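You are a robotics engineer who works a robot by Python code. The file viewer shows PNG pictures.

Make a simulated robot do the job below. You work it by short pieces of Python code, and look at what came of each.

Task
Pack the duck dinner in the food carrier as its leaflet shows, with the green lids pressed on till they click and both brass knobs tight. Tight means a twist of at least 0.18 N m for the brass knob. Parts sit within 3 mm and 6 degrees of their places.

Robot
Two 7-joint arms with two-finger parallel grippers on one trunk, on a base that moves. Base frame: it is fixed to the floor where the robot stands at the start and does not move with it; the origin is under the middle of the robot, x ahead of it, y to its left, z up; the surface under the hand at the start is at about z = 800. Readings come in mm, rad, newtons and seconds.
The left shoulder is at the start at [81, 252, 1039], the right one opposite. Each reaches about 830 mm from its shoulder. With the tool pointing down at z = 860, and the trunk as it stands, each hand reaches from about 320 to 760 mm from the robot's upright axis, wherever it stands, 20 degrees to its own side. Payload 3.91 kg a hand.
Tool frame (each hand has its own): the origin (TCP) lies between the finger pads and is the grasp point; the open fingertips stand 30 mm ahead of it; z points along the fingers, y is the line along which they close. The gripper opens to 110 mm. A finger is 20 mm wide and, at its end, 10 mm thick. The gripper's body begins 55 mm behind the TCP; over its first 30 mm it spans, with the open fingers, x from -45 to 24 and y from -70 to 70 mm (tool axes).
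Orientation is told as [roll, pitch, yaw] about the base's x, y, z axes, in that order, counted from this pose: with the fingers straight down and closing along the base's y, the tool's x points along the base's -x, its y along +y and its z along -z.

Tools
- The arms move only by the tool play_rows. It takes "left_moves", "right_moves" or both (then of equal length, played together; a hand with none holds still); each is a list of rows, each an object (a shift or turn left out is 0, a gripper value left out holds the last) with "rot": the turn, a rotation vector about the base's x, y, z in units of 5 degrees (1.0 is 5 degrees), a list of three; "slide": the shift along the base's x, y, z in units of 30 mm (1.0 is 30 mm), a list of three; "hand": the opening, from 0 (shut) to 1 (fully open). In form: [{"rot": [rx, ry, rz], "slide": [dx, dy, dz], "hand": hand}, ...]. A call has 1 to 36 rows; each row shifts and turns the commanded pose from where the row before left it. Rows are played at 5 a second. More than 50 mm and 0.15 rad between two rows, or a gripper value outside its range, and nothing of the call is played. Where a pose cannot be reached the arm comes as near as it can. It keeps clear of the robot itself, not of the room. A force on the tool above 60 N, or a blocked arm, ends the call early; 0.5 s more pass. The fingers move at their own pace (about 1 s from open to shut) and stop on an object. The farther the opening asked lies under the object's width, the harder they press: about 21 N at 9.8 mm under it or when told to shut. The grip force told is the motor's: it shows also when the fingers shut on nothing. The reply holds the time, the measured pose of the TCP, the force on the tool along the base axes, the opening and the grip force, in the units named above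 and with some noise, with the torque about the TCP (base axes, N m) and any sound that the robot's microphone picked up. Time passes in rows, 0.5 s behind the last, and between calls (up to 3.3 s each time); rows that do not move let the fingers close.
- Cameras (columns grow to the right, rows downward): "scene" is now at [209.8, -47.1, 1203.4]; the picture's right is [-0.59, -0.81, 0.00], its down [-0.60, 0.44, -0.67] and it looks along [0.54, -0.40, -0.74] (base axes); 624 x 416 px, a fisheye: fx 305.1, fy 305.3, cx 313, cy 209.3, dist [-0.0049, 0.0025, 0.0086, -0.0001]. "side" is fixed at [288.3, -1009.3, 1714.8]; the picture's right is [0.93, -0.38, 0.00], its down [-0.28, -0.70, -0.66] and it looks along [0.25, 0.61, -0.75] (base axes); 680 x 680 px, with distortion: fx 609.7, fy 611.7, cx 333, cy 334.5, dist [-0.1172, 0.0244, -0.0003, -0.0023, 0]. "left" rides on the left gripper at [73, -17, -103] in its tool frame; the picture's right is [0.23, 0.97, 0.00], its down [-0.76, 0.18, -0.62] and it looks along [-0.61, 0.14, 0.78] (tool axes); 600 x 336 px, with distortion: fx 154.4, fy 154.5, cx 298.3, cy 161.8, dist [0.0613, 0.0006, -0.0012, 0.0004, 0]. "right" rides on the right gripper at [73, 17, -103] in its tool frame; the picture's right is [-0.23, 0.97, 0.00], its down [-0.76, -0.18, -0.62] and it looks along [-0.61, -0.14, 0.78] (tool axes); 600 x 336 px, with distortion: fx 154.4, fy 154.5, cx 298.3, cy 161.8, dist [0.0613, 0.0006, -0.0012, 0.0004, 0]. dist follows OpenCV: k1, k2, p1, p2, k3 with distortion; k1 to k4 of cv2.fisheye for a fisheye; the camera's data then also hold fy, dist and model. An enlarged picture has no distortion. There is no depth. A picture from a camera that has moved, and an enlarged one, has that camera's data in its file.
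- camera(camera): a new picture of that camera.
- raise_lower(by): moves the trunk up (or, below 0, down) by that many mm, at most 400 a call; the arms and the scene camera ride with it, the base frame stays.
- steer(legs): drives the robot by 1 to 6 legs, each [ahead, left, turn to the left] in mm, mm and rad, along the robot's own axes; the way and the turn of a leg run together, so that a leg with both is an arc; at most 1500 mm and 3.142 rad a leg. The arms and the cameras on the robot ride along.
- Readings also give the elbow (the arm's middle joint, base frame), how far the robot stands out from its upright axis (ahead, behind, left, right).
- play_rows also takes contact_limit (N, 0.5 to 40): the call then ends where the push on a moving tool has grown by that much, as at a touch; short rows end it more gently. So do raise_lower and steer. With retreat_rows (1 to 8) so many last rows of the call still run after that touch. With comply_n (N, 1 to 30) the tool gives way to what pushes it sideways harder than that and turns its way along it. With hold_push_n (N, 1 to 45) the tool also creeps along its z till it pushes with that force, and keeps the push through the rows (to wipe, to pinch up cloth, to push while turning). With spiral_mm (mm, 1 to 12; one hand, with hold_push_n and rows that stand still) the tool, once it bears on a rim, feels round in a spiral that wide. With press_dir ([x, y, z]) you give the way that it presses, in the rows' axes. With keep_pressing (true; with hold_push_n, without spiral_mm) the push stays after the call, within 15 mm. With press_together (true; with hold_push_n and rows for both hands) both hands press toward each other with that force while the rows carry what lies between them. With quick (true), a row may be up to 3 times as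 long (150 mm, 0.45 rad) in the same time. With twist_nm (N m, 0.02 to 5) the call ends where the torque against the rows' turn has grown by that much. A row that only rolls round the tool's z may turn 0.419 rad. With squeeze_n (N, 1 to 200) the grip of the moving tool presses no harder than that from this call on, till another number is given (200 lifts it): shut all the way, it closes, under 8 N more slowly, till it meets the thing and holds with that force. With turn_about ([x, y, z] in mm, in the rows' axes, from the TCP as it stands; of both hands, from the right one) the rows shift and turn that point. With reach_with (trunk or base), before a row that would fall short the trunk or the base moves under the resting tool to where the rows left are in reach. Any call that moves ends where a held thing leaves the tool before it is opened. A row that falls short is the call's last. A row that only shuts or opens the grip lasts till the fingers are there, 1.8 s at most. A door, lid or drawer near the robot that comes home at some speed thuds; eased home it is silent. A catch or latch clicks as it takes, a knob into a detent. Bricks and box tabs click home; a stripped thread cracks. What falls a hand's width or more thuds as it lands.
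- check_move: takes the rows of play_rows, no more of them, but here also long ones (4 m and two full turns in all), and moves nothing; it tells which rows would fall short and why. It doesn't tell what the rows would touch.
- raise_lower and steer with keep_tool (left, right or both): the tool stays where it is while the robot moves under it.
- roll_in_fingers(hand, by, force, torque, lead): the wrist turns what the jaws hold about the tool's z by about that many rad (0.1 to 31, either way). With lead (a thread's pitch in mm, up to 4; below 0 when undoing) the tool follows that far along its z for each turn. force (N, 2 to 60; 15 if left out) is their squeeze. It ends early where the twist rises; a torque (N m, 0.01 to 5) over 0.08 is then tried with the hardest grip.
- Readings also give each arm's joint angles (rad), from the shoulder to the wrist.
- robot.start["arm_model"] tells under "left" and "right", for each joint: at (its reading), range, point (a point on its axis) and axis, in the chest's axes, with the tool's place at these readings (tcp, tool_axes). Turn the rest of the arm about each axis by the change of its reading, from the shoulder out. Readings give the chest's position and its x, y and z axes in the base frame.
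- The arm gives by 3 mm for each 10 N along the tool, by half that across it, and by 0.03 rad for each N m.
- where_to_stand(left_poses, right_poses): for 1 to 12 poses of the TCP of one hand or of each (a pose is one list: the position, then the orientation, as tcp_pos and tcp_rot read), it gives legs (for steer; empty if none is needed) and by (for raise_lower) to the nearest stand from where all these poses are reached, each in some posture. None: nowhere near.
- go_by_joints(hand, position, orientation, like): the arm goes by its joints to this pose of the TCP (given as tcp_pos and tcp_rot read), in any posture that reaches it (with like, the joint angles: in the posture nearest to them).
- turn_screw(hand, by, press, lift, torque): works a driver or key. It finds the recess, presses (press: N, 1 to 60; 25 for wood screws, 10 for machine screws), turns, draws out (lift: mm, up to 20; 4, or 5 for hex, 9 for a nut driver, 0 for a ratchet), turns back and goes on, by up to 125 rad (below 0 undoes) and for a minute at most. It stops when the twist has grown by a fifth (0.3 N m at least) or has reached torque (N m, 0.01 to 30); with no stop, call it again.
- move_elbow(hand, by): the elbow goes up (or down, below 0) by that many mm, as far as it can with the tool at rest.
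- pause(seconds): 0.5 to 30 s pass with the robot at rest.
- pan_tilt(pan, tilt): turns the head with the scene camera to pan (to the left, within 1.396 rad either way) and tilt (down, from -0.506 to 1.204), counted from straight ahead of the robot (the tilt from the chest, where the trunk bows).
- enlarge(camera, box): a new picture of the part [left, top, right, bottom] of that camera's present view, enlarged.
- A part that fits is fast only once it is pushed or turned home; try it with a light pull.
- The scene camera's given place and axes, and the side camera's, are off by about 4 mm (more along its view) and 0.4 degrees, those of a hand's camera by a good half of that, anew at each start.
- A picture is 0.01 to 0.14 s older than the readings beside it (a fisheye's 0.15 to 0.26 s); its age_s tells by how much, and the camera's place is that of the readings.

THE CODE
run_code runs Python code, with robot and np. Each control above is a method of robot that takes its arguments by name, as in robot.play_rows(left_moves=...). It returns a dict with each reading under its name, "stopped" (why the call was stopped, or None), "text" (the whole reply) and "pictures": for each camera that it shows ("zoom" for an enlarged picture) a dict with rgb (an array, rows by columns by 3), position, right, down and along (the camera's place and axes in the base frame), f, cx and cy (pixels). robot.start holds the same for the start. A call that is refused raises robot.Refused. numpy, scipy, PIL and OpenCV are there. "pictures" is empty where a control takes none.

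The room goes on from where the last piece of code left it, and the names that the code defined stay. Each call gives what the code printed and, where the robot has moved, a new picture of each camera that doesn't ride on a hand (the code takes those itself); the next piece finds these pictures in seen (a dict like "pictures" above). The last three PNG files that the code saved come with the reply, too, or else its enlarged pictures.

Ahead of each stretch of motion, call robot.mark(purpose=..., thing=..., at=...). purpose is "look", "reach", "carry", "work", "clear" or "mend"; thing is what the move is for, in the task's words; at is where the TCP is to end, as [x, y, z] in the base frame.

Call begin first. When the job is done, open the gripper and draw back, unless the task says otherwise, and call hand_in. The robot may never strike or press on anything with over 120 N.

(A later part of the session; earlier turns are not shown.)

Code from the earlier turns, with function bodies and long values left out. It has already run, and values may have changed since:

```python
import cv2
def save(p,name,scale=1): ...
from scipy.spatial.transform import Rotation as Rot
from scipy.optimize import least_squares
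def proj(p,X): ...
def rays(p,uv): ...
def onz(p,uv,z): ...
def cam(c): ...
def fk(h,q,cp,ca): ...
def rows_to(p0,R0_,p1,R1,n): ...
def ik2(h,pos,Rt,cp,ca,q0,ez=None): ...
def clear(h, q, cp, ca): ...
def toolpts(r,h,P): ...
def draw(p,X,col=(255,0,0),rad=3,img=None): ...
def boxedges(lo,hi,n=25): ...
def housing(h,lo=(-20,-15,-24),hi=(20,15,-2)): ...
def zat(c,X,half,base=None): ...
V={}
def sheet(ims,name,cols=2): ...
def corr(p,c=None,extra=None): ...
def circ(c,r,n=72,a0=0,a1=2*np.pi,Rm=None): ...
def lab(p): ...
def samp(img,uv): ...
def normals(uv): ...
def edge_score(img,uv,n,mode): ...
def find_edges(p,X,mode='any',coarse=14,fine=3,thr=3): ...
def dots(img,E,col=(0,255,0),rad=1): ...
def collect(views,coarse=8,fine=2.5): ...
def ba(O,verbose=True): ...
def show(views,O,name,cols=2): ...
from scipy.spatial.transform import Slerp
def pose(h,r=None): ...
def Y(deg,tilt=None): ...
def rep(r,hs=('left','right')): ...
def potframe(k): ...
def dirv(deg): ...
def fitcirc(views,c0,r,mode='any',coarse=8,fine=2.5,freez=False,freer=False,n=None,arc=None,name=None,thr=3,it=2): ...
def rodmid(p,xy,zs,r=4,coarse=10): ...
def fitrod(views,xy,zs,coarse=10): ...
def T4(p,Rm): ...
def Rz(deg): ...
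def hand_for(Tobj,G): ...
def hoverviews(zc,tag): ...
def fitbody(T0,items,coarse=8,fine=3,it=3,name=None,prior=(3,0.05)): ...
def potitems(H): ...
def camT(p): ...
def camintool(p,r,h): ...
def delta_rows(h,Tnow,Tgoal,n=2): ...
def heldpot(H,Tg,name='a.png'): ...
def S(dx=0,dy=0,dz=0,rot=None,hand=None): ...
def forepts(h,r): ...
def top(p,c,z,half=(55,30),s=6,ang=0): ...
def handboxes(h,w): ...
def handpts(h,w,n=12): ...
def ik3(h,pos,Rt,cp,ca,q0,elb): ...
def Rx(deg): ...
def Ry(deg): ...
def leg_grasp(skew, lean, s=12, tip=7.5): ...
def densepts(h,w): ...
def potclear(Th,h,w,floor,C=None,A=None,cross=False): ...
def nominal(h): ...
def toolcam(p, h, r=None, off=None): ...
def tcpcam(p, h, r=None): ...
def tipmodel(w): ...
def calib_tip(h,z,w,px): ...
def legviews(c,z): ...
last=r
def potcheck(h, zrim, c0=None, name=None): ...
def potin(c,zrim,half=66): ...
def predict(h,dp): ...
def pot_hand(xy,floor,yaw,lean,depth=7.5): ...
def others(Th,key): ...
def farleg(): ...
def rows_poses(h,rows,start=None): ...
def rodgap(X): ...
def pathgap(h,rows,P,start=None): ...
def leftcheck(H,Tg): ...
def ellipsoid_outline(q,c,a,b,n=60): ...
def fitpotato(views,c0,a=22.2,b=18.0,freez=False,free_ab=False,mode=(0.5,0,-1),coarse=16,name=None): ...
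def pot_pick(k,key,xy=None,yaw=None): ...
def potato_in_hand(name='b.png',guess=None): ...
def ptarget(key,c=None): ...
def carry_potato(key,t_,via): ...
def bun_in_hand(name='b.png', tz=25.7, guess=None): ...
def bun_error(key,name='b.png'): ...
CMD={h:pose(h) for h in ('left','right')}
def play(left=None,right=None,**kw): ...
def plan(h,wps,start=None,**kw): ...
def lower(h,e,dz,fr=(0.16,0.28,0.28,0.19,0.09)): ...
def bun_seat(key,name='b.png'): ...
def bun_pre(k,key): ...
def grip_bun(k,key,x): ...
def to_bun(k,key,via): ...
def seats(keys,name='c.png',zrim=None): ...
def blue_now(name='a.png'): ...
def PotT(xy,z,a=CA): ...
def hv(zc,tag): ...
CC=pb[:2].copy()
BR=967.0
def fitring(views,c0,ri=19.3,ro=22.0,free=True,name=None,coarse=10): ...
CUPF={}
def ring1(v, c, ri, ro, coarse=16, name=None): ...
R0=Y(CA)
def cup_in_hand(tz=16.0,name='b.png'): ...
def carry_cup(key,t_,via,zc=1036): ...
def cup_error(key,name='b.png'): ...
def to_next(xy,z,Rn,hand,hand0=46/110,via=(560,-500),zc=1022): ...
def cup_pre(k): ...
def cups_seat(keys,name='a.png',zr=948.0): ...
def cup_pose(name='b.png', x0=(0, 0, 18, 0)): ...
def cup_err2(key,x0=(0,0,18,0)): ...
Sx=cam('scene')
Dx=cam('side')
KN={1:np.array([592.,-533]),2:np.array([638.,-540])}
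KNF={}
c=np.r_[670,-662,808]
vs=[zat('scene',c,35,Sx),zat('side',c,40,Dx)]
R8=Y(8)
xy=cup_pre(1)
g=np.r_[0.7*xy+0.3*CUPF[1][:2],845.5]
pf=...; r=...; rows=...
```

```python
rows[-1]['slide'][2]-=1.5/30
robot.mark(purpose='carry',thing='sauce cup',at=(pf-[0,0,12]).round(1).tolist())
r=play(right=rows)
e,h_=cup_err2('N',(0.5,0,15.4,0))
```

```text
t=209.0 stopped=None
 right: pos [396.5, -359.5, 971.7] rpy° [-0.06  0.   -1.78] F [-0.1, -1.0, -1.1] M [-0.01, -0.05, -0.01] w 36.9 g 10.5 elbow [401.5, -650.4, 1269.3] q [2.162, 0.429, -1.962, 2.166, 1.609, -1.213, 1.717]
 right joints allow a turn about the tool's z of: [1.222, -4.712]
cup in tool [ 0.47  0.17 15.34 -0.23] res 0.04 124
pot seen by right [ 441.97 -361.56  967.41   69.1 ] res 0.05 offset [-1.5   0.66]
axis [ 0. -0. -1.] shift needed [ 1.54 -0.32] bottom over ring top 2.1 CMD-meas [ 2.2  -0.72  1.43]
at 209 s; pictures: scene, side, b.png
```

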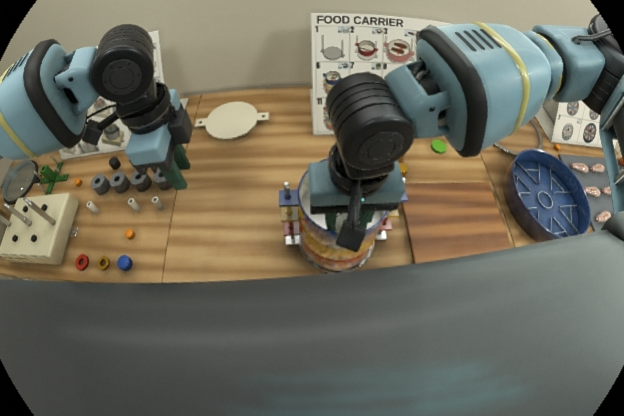

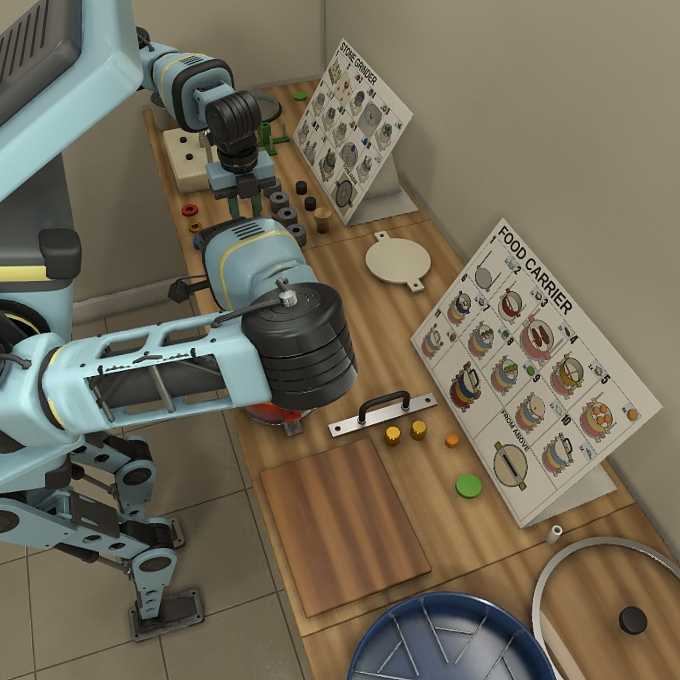

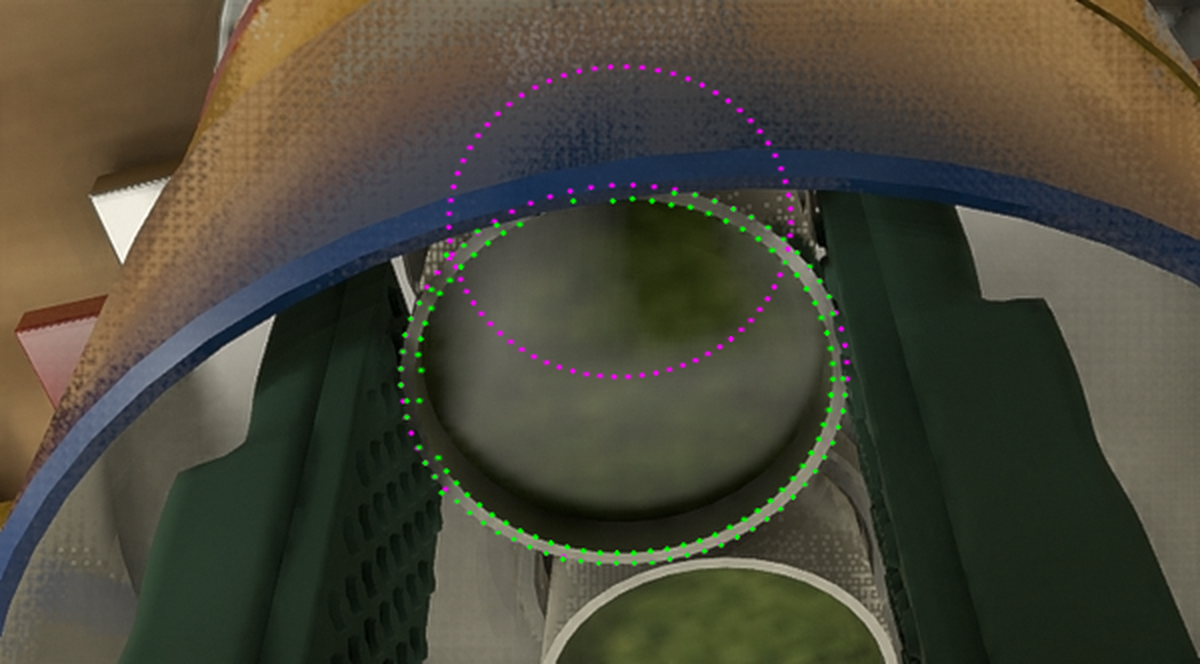

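```python
r=play(right=[S(0.3,0,-2),S(dz=-2.5),S(dz=-2.2),S(dz=-1.4),S(dz=-0.8)],contact_limit=3.2)
e,h_=cup_err2('N',(0.5,0,15.4,0))
```

```text
t=210.2 stopped=None
 right: pos [399.2, -360.3, 965.9] rpy° [-0.17  0.   -1.89] F [0.0, -0.1, -0.6] M [0.0, 0.01, -0.01] w 36.9 g 10.0 elbow [402.9, -645.5, 1262.5] q [2.152, 0.428, -1.969, 2.162, 1.595, -1.208, 1.721]
 right joints allow a turn about the tool's z of: [1.222, -4.712]
cup in tool [ 0.48  0.14 15.4  -0.57] res 0.03 100
pot seen by right [ 443.86 -362.11  968.17   69.1 ] res 0.06 offset [0.39 0.11]
axis [ 0.01 -0.   -1.  ] shift needed [0.57 0.05] bottom over ring top -4.6 CMD-meas [-0.14  0.06 -1.17]
at 210 s; pictures: scene, side, b.png
```

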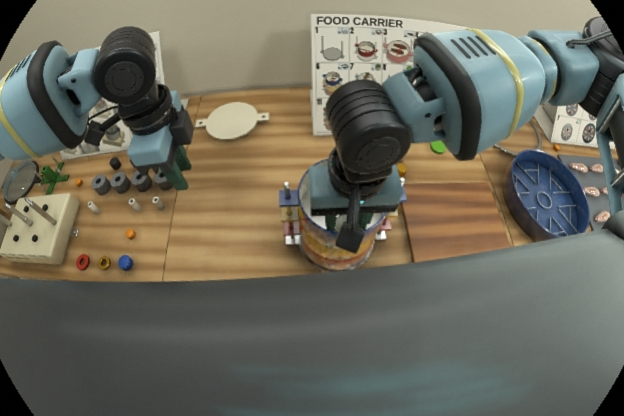

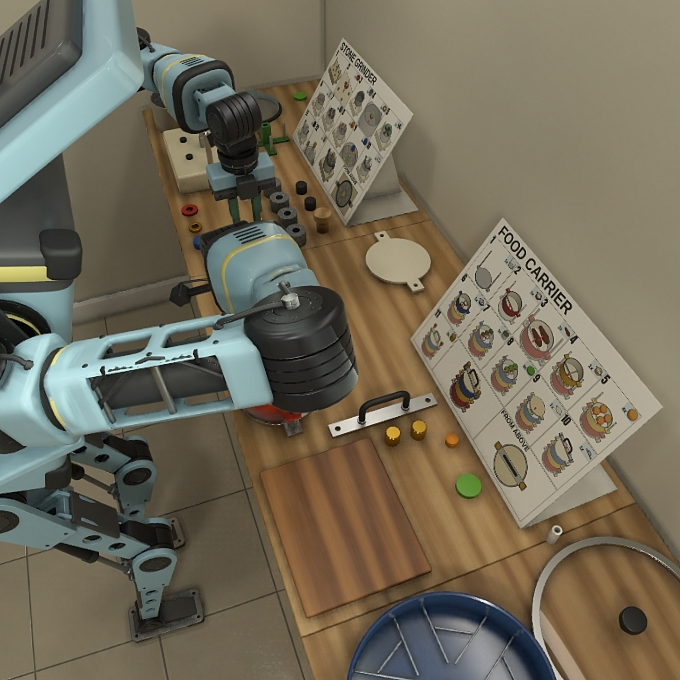

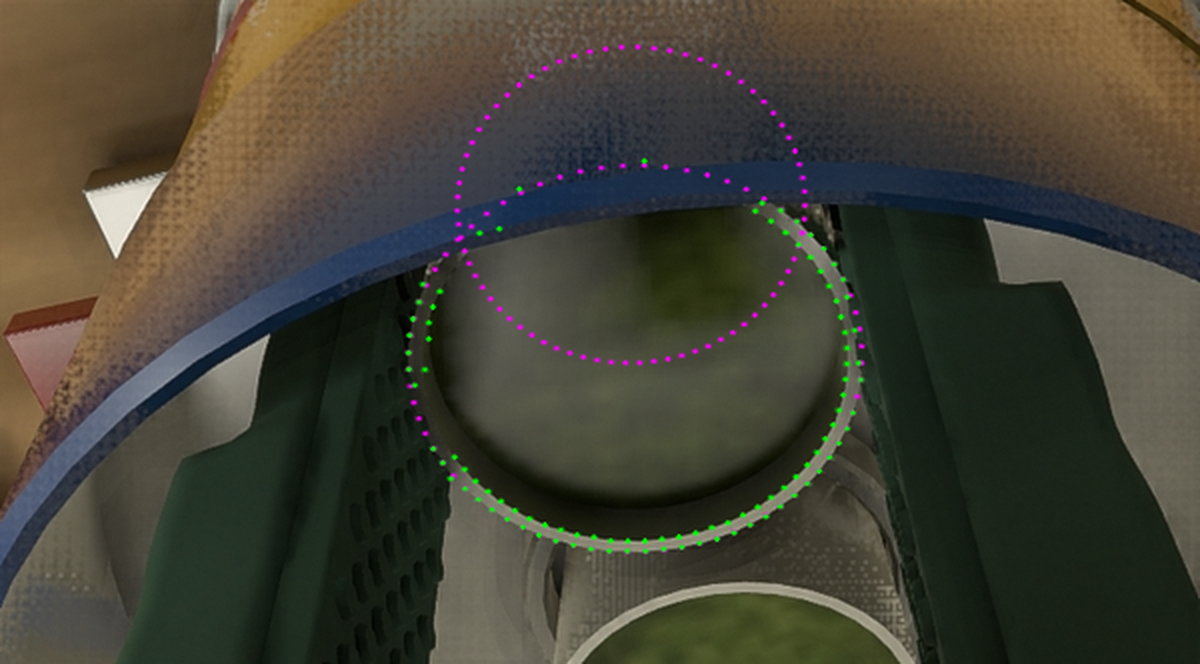

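```python
robot.mark(purpose='clear',thing='sauce cup',at=[399,-360,1035])
r=play(right=[S(dz=-0.7),S(hand=46/110),S()])
GM=(0,1,0)   # greener inside: a* is lower inside
def cyl_outline(q,c,r,h,n=72,T=None):
    # silhouette of an upright cylinder, top centre c
    P=np.vstack([circ([0,0,0],r,180),circ([0,0,-h],r,180)])
    P=P+c if T is None else P@T.T+c
    uv=proj(q,P); hull=cv2.convexHull(uv.astype(np.float32),returnPoints=False,clockwise=False).ravel()
    return P[hull]
def fitlid(views,c0,r=21.0,h=8.0,free=(1,1,1),name=None,coarse=18,Rt=None,skip=None):
    # silhouette fit: centre of the top face, radius, height; Rt: axes of the lid (z up)
    x=np.r_[c0,r,h]; Rt=np.eye(3) if Rt is None else Rt
    for it in range(4):
        obs=[]
        for p in views:
            q=corr(p); X=cyl_outline(q,x[:3],x[3],x[4],T=Rt)[::2]; E=find_edges(p,X,GM,coarse if it==0 else 0,5 if it<2 else 3,3)
            if skip is not None: E=E[skip(q,E)]
            obs.append((p,E,q['position'],rays(q,E)))
        def res(y):
            out=[]
            for p,E,o,d_ in obs:
                ob=(o-y[:3])@Rt; db=d_@Rt; a=(ob+db*((0-ob[2])/db[:,2])[:,None])[:,:2]; b=(ob+db*((-y[4]-ob[2])/db[:,2])[:,None])[:,:2]
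                t=np.clip(-(a*(b-a)).sum(1)/((b-a)**2).sum(1),0,1); out.append(np.linalg.norm(a+t[:,None]*(b-a),axis=1)-y[3])
            w=[0.02 if f else 30 for f in free]
            return np.r_[np.concatenate(out),w[0]*((y[:3]-c0)@Rt[:,2]),w[1]*(y[3]-r),w[2]*(y[4]-h)]
        s=least_squares(res,x,loss='cauchy',f_scale=0.25); x=s.x
    fitlid.med=round(float(np.median(np.abs(s.fun[:-3]))),2); fitlid.n=len(s.fun)-3
    if name: sheet([dots(draw(corr(p),cyl_outline(corr(p),x[:3],x[3],x[4],T=Rt)[::3],(255,0,255),0.7),E,(0,255,255),0.7) for p,E,_,_ in obs],name)
    return x
L1=fitlid(V['lid1'],np.array([670,-662,808.]),name='a.png'); print(L1,fitlid.med,fitlid.n)
```

```text
t=211.1 stopped=None
 right: pos [398.5, -360.3, 964.7] rpy° [-0.17  0.   -1.89] F [-0.1, -0.4, -0.3] M [0.01, -0.01, 0.01] w 45.8 g 0.0 elbow [406.0, -647.2, 1263.5] q [2.15, 0.428, -1.969, 2.162, 1.592, -1.208, 1.721]
 left_mean force: [-0.14, 0.08, -0.28]
 right_mean force: [0.04, 0.46, -0.18]
 right joints allow a turn about the tool's z of: [1.222, -4.712]
[ 669.46 -663.51  808.11   21.05    8.78] 0.2 182
at 211 s; pictures: scene, side, a.png
```

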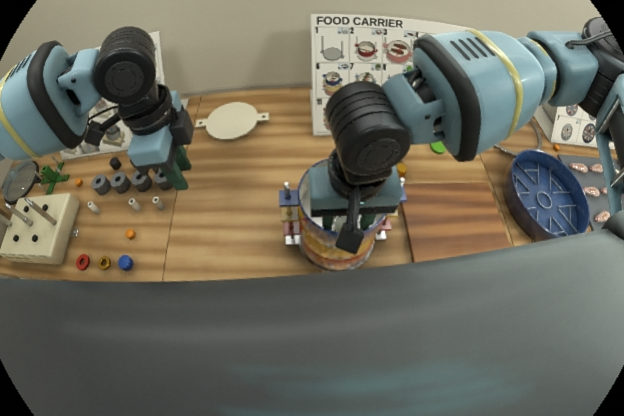

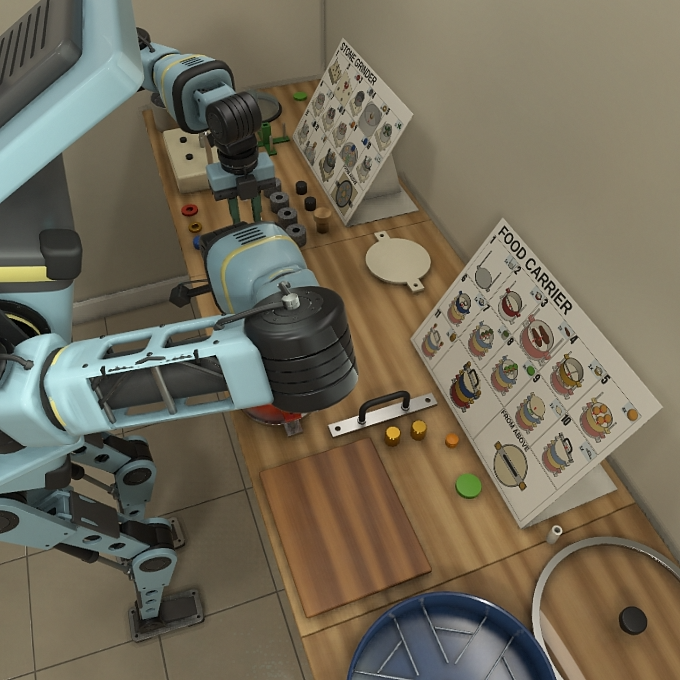

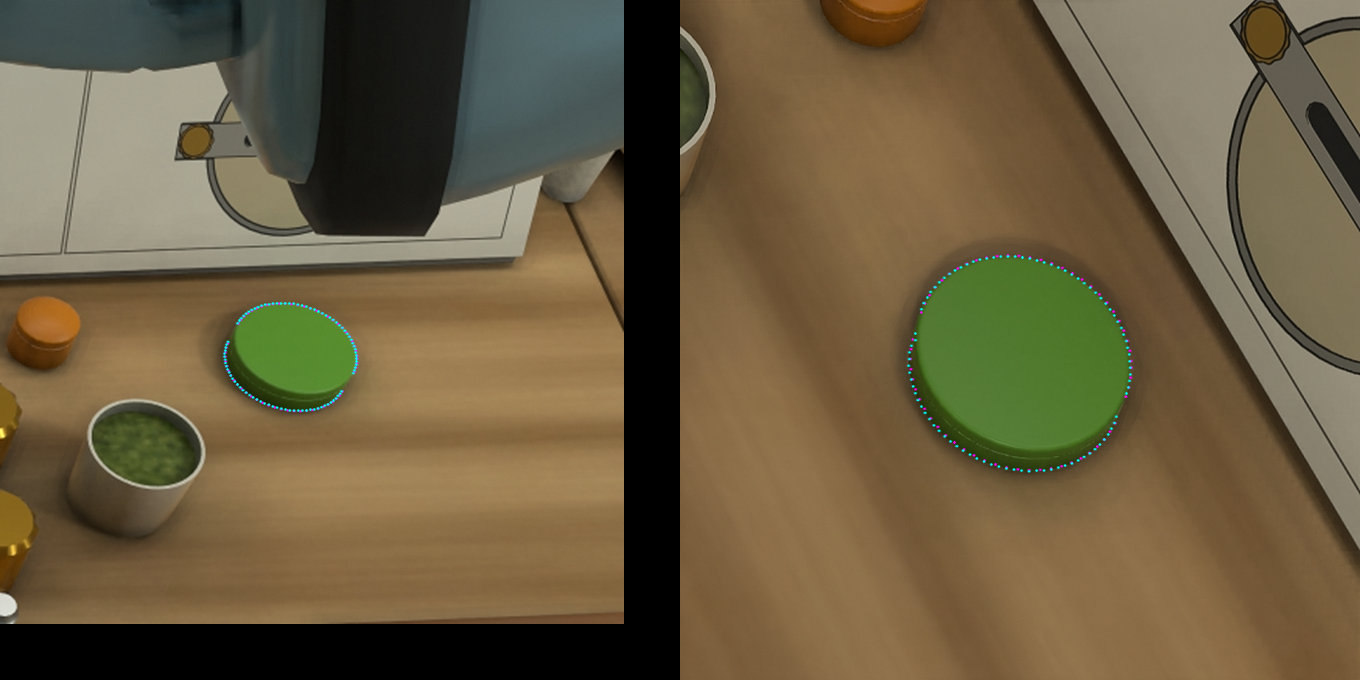

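```python
rows=to_next(L1[:2],880,R0,55/110,via=(560,-430),zc=1032)
print(robot.check_move(right_moves=rows+[S(dz=-25),S(dz=-25)])['text'])
robot.mark(purpose='reach',thing='green lid',at=[*L1[:2].round(1),831])
r=play(right=rows)
CS=cups_seat('FMN')
def lid_pre(h,c,name='b.png'):
    Rg=cam(h); v=tcpcam(zat(h,c,45,Rg),h); x=fitlid([v],np.array(c[:3],float),21.0,8.8,free=(1,0,0),name=name,coarse=24); print('hand sees lid',x,fitlid.med,fitlid.n); return x
x=lid_pre('right',L1[:3])
print('CMD',CMD['right'][0],'measured',pose('right')[0])
```

```text
17 every row is in reach [ 42.  52.  44.  27.  23.  36.  67.  98. 120. 124. 125. 135. 151. 173. 198. 216. 218.] over rim -2.348846647248479
every row is in reach
t=214.9 stopped=None
 right: pos [669.5, -664.5, 882.9] rpy° [ 0.23  0.11 -1.6 ] F [0.3, 0.0, -0.2] M [0.02, 0.03, 0.03] w 54.4 g 0.1 elbow [379.9, -713.5, 1163.2] q [1.869, 0.648, -1.899, 0.932, 1.758, -1.251, 0.293]
 right joints allow a turn about the tool's z of: [2.793, -3.316]
pot [ 443.4  -362.29  967.     69.1 ] 0.06317750024963686
F [ 488.32 -364.94  946.83   17.76   19.  ] off ring [ 0.25 -0.95] 0.03
M [ 442.85 -361.67  947.02   17.73   18.98] off ring [-0.63  0.58] 0.03
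N [ 398.87 -360.69  946.88   17.75   18.99] off ring [-0.31 -0.34] 0.03
hand sees lid [ 668.12 -662.74  808.19   21.      8.8 ] 0.03 89
CMD [ 669.47 -663.81  880.87] measured [ 669.5 -664.5  882.9]
at 215 s; pictures: scene, side, a.png, b.png
```

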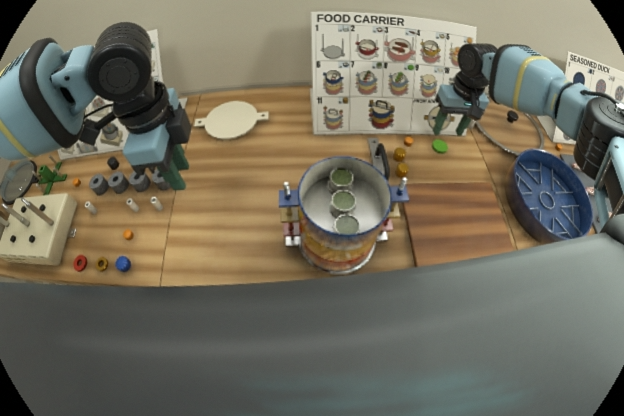

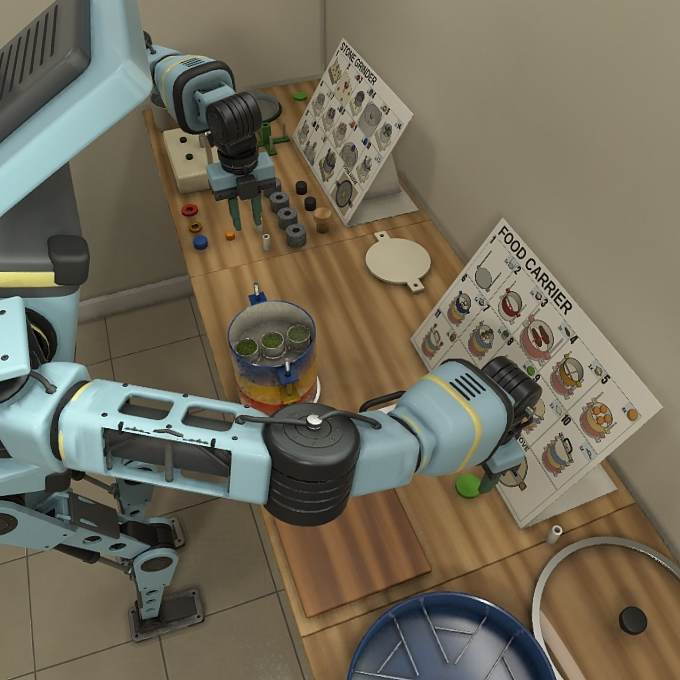

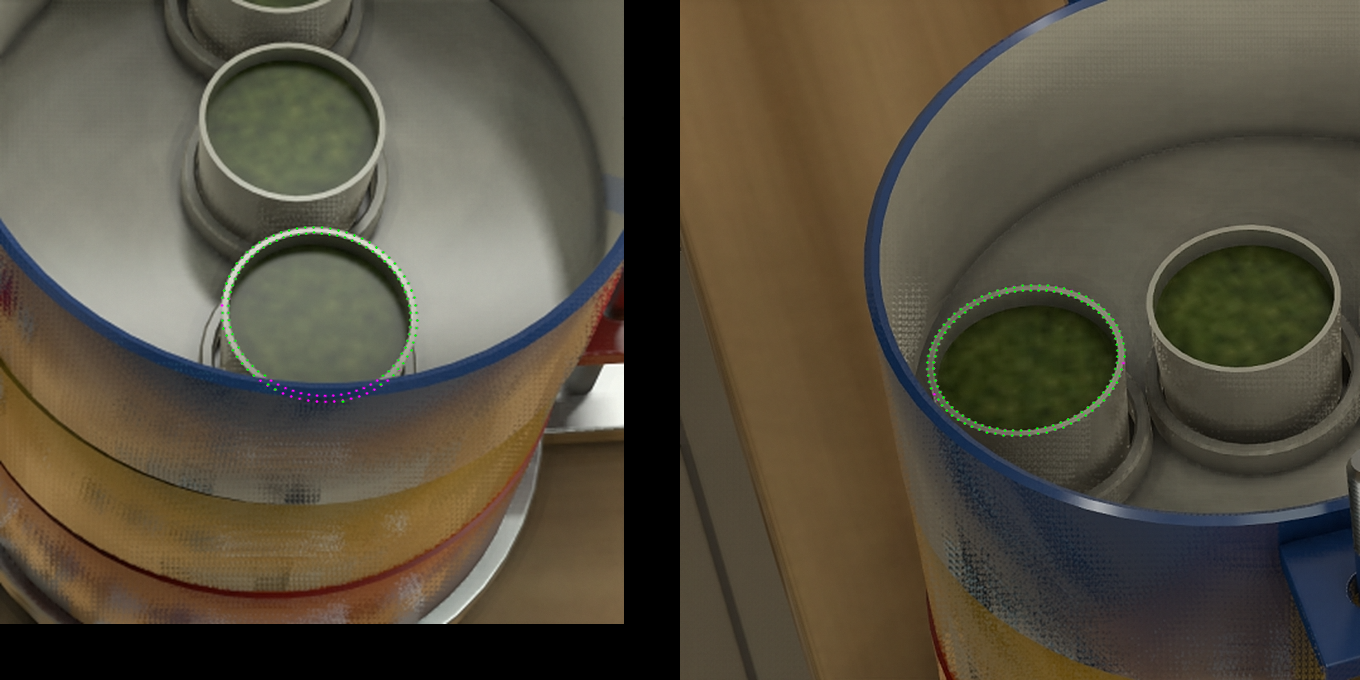

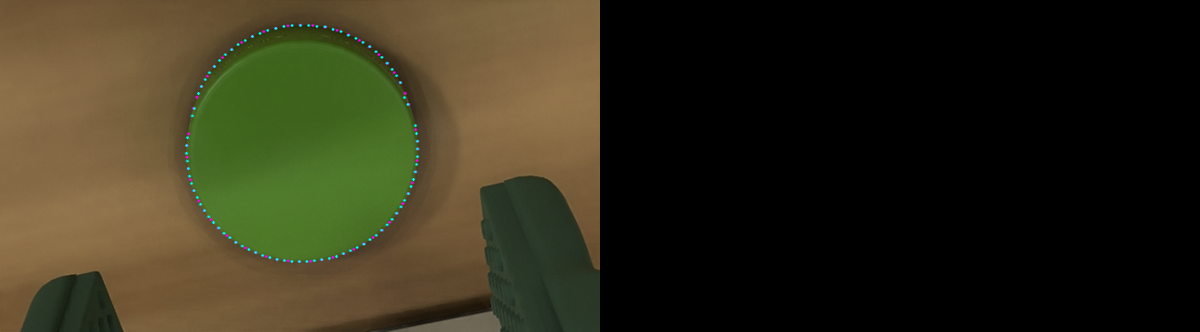

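```python
g=np.array([668.4,-662.9,836.0])
CMD['right']=(0.7*CMD['right'][0]+0.3*pose('right')[0],CMD['right'][1])
r=play(right=plan('right',[(g,R0)],v=22))
def lid_in_hand(h,x0=(0,0,23.),name='b.png',tilt=False):
    # top centre of the lid in the tool frame; the lid's up axis is the tool's -z
    Rg=cam(h); p,Rm=pose(h); z=zat(h,p+Rm[:,2]*x0[2],55,Rg); q=toolcam(z,h)
    def skip(q,E):
        P=onz(q,E,x0[2]+3); return (np.abs(P[:,1]-x0[1])<17.5)|(np.abs(P[:,0]-x0[0])>16) if last[h+'_width']<46 else np.ones(len(E),bool)
    x=fitlid([q],np.array(x0,float),21.0,8.8,free=(1,0,0),name=name,coarse=24,Rt=np.diag([1.,-1,-1]),skip=skip); print('lid top in tool',x[:3],fitlid.med,fitlid.n); return x[:3]
t_=lid_in_hand('right',(0,0,28.)); print('CMD',CMD['right'][0],'measured',pose('right')[0])
```

```text
t=216.1 stopped=None
 right: pos [667.4, -663.1, 836.9] rpy° [ 0.17  0.06 -1.83] F [0.2, 0.6, -0.4] M [0.02, 0.0, -0.02] w 54.4 g 0.0 elbow [383.4, -700.9, 1142.3] q [1.791, 0.6, -1.927, 0.853, 1.782, -1.169, 0.262]
 right joints allow a turn about the tool's z of: [2.793, -3.142]
lid top in tool [-0.74 -0.08 27.73] 0.04 85
CMD [ 668.1  -662.96  836.27] measured [ 667.4 -663.1  836.9]
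at 216 s; pictures: scene, side, b.png
```

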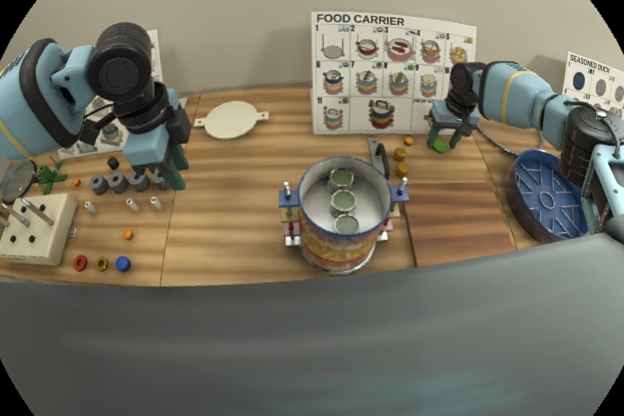

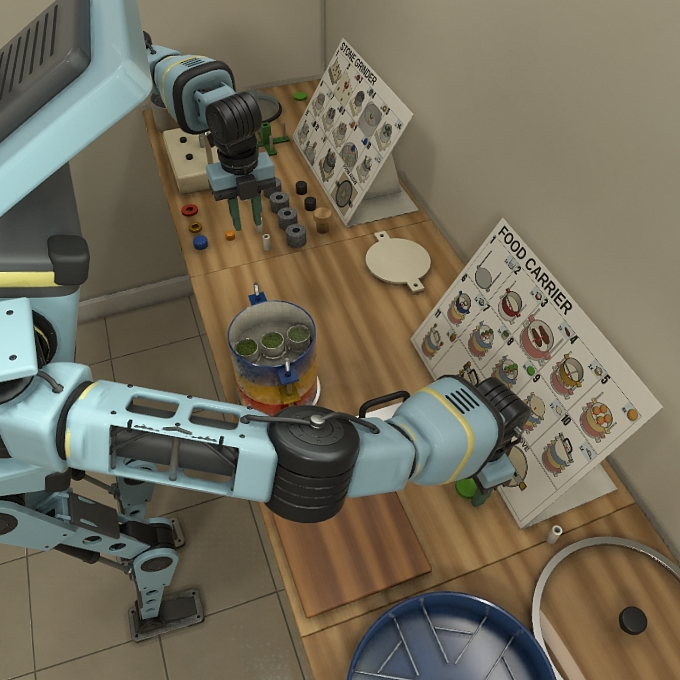

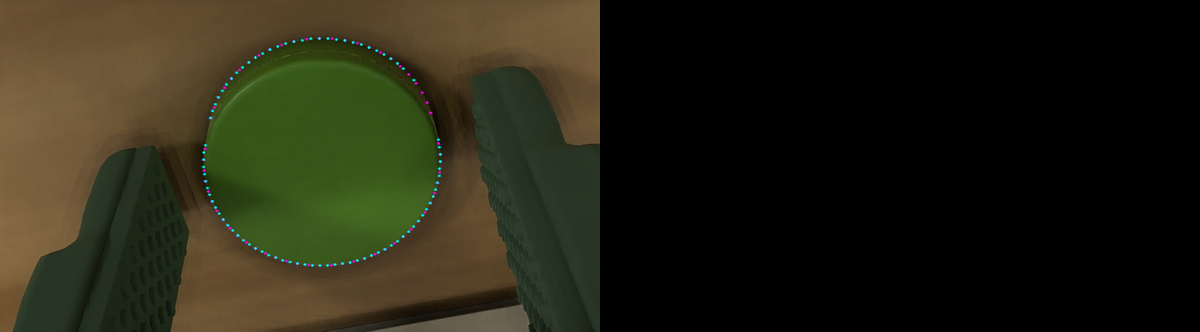

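```python
r=play(right=[S(0.3,0,-2.6),S(0.1,0,-2.0)],contact_limit=4)
r=play(right=[S(hand=0.0),S()],squeeze_n=200)
t_=lid_in_hand('right',(0,0,23.)); print('CMD',CMD['right'][0],'measured',pose('right')[0])
```

```text
t=216.9 stopped=None
 right: pos [668.7, -661.0, 830.9] rpy° [ 0.17  0.06 -1.83] F [0.6, 0.2, 0.3] M [0.02, 0.0, -0.04] w 54.4 g 0.0 elbow [385.4, -697.2, 1137.8] q [1.778, 0.59, -1.923, 0.834, 1.782, -1.164, 0.255]
 right joints allow a turn about the tool's z of: [2.793, -3.142]
t=217.9 stopped=None
 right: pos [668.7, -660.5, 830.8] rpy° [-0.29  0.23 -2.06] F [-0.1, 0.1, 0.0] M [0.0, 0.0, -0.02] w 41.1 g 21.0 elbow [387.4, -698.9, 1139.2] q [1.78, 0.586, -1.927, 0.836, 1.775, -1.166, 0.269]
 left_mean force: [0.16, -0.06, 0.15]
 right_mean force: [-0.17, 0.06, -0.14]
 right joints allow a turn about the tool's z of: [2.793, -3.142]
lid top in tool [-0.1   0.03 22.3 ] 0.03 57
CMD [ 668.5  -662.96  831.67] measured [ 668.7 -660.5  830.8]
at 218 s; pictures: scene, side, b.png
```

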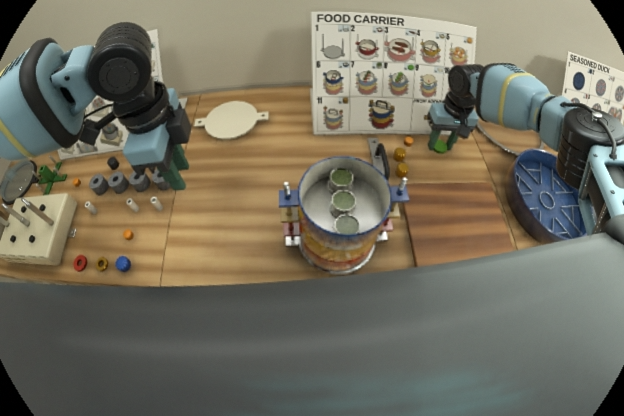

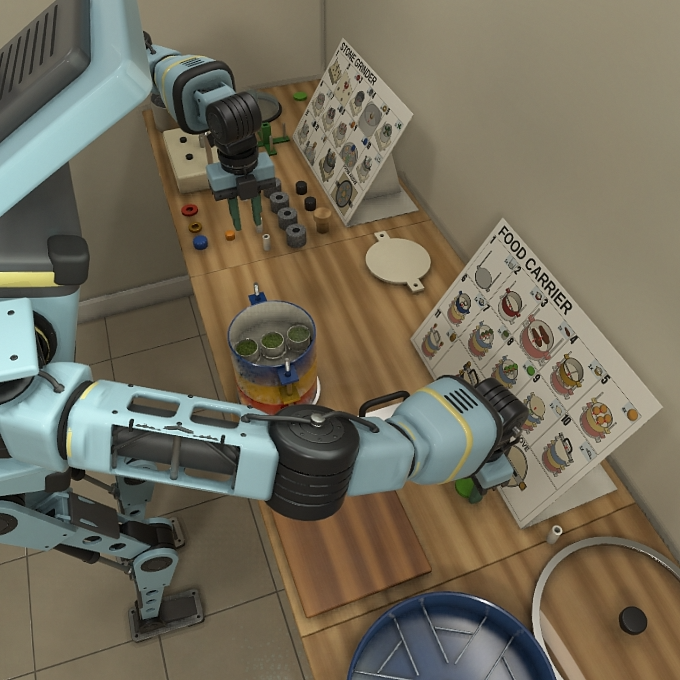

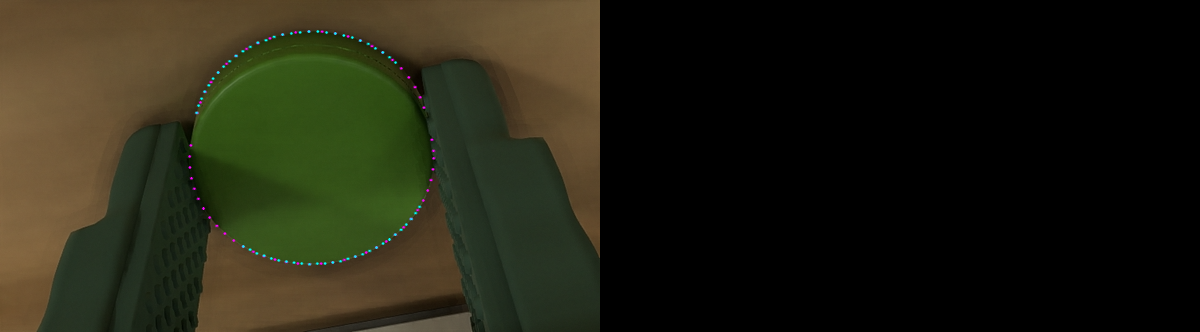

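```python
CR=947.0; LH=8.8
def carry_lid(h,key,t_,via,Rf,zc=1030,gap=4.5,first=45):
    p,Rm=CMD[h]; pf=np.r_[CS[key][:2],CR+gap+LH]-Rf@t_
    sl=Slerp([0,1],Rot.from_matrix([Rm,Rf])); d=np.array(via)-pf[:2]; d=d/np.linalg.norm(d)*14
    rows=plan(h,[(p+[0,0,first],Rm),([*via,zc],sl(0.8).as_matrix()),([*(pf[:2]+d),zc],Rf),([pf[0],pf[1],zc-14],Rf),(pf,Rf)],v=36,w=0.12,blend=20)
    P=np.vstack(list(densepts(h,42).values())+[circ(t_+[0,0,LH],21,24)]); Ts=rows_poses(h,rows,CMD[h])
    X=np.vstack([P@T[:3,:3].T+T[:3,3] for T in Ts]); d=np.linalg.norm(X[:,:2]-CC,axis=1)
    print(pf,len(rows),robot.check_move(**{h+'_moves':rows})['text'],pathgap(h,rows,P,CMD[h]),'over rim',X[(d>68.5)&(d<72),2].min()-BR)
    return rows,pf
def cup_seen(h,key,Rg,name=None):
    c=np.r_[CS[key][:2],CR]; v=tcpcam(zat(h,c,40,Rg),h); y=fitring([v],c,ri=17.55,ro=18.78,free=True,coarse=20,name=name); return y
def lid_error(h,key,ref,x0=(0,0,22.3)):
    t_=lid_in_hand(h,x0); p,Rm=pose(h); c=p+Rm@(t_+[0,0,LH]); pc=potcheck(h,BR)
    e1=CS[key][:2]-CC+pc[:2]-c[:2]; h1=c[2]-(pc[2]-(BR-CR)); print('by pot rim: shift',e1,'gap',round(h1,1))
    if ref:
        Rg=cam(h); c_=np.r_[CS[ref][:2],CR]; v=tcpcam(zat(h,c_,45,Rg),h); y=ring1(v,np.r_[CS[ref][:2],pc[2]-(BR-CR)],17.55,18.78,coarse=24)
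        e2=y[:2]+CS[key][:2]-CS[ref][:2]-c[:2]; print('by cup',ref,': shift',e2,'radii',y[2:],ring1.med,ring1.n)
    print('axis',Rm[:,2].round(3),'CMD-meas',CMD[h][0]-p); return e1,h1
CC=np.array([443.4,-362.3])
rows,pf=carry_lid('right','M',t_,[550,-450],R0)
```

```text
[ 442.74 -361.7   982.6 ] 16 every row is in reach [217. 213. 188. 162. 138. 121. 110. 106. 106.  87.  64.  46.  34.  35.  45.  46.] over rim 31.89944603742856
at 218 s; pictures: scene, side
```

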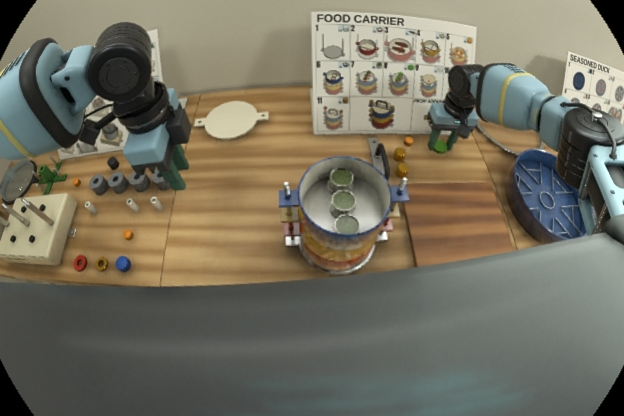

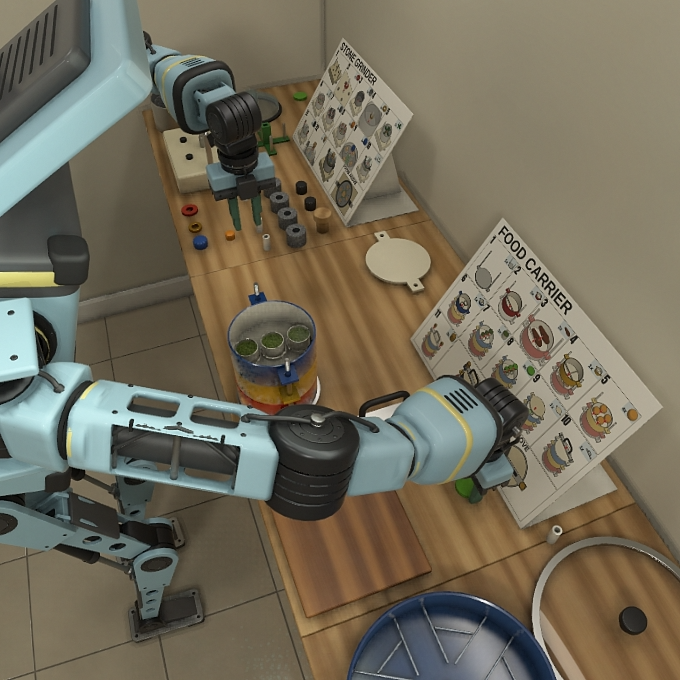

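```python
robot.mark(purpose='carry',thing='green lid',at=(pf-[0,0,10]).round(1).tolist())
r=play(right=rows)
e,h_=lid_error('right','M','N')
Rg=cam('right'); save(zat('right',[*CS['M'][:2],CR],70,Rg),'a.png',2)
save(zat('scene',[*CS['M'][:2],CR+5],40,cam('scene')),'c.png')
```

```text
t=221.6 stopped=None
 right: pos [440.5, -361.6, 982.9] rpy° [-0.29  0.17 -2.12] F [-0.1, -0.4, 0.0] M [0.01, -0.01, 0.0] w 41.1 g 21.0 elbow [404.7, -652.3, 1261.4] q [2.19, 0.443, -1.908, 2.04, 1.686, -1.274, 1.58]
 right joints allow a turn about the tool's z of: [1.396, -4.538]
lid top in tool [-0.18  0.03 22.36] 0.03 55
pot seen by right [ 442.82 -363.4   967.6    69.1 ] res 0.03 offset [-0.58 -1.1 ]
by pot rim: shift [ 1.69 -1.04] gap 4.1
by cup N : shift [ 1.72 -0.96] radii [17.75 18.97] 0.02 136
axis [-0.   -0.01 -1.  ] CMD-meas [ 1.57 -0.07 -0.21]
at 222 s; pictures: scene, side, b.png, a.png, c.png
```

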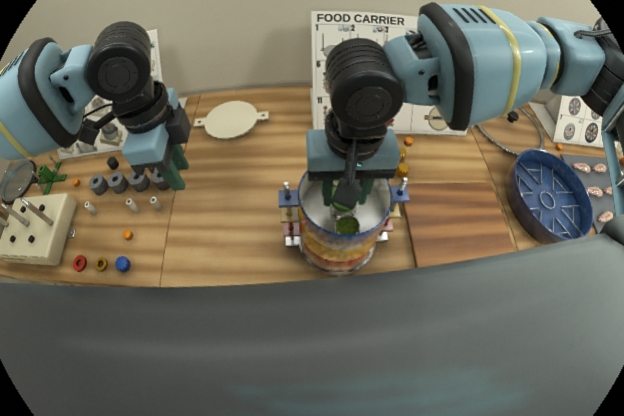

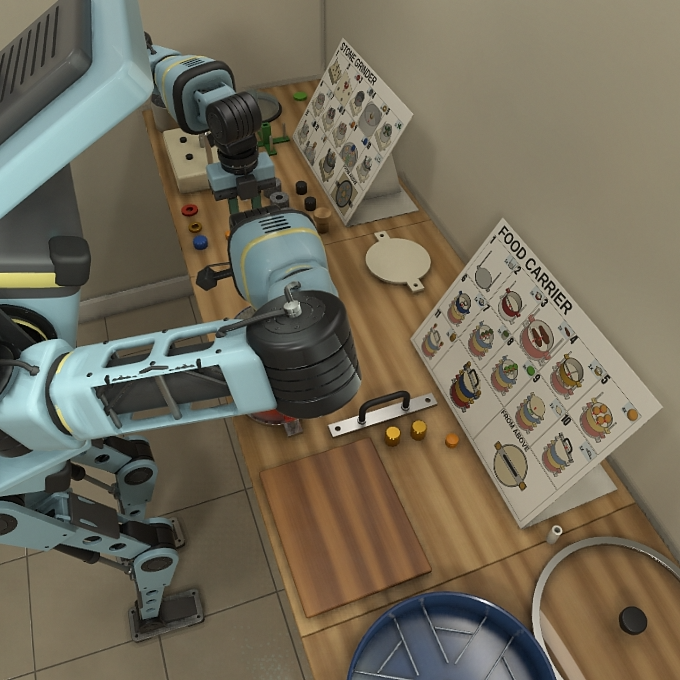

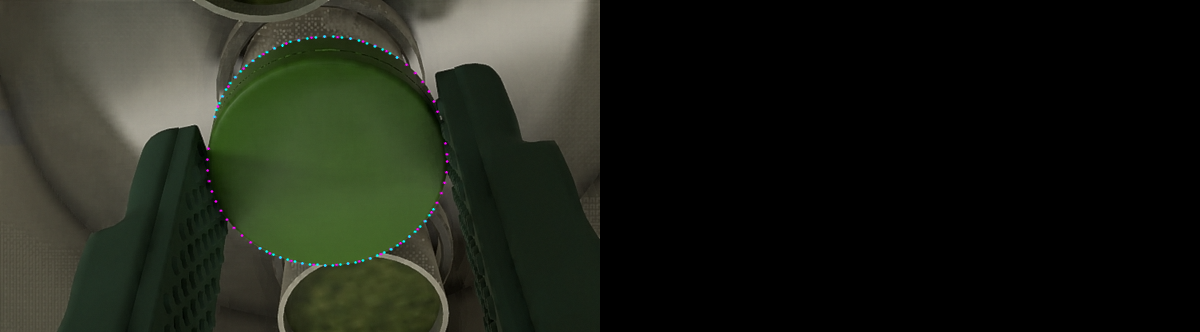

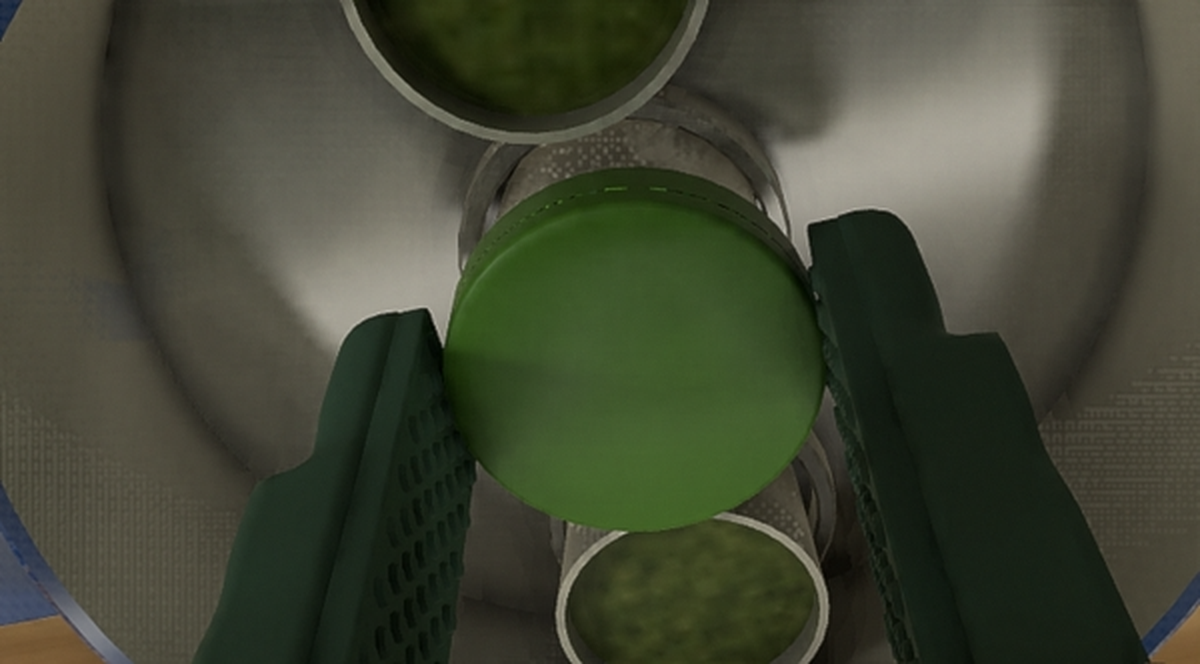

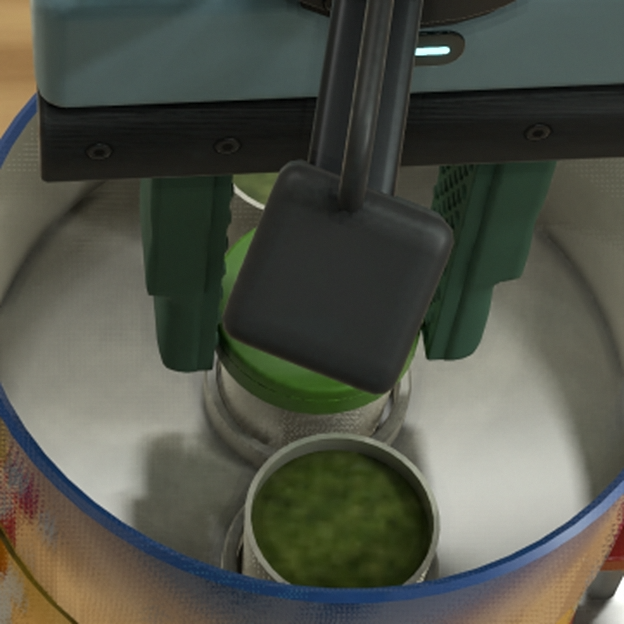

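```python
r=play(right=[S(0.9,-0.5,-1.0,rot=[0.2,-0.1,0]),S(0.3,-0.2,-0.8)])
e,h_=lid_error('right','M','N')
```

```text
t=222.4 stopped=None
 right: pos [442.8, -361.7, 980.2] rpy° [ 0.06 -0.17 -2.12] F [0.2, -0.3, -0.3] M [0.0, 0.0, 0.01] w 41.1 g 20.8 elbow [402.8, -653.1, 1259.1] q [2.187, 0.449, -1.911, 2.044, 1.672, -1.267, 1.58]
 right joints allow a turn about the tool's z of: [1.396, -4.538]
lid top in tool [-0.18  0.04 22.38] 0.03 56
pot seen by right [ 443.98 -362.19  967.45   69.1 ] res 0.04 offset [0.58 0.11]
by pot rim: shift [0.34 0.07] gap 1.6
by cup N : shift [0.38 0.2 ] radii [17.76 18.99] 0.02 131
axis [ 0.  0. -1.] CMD-meas [ 0.47 -0.67  0.69]
at 222 s; pictures: scene, side, b.png
```

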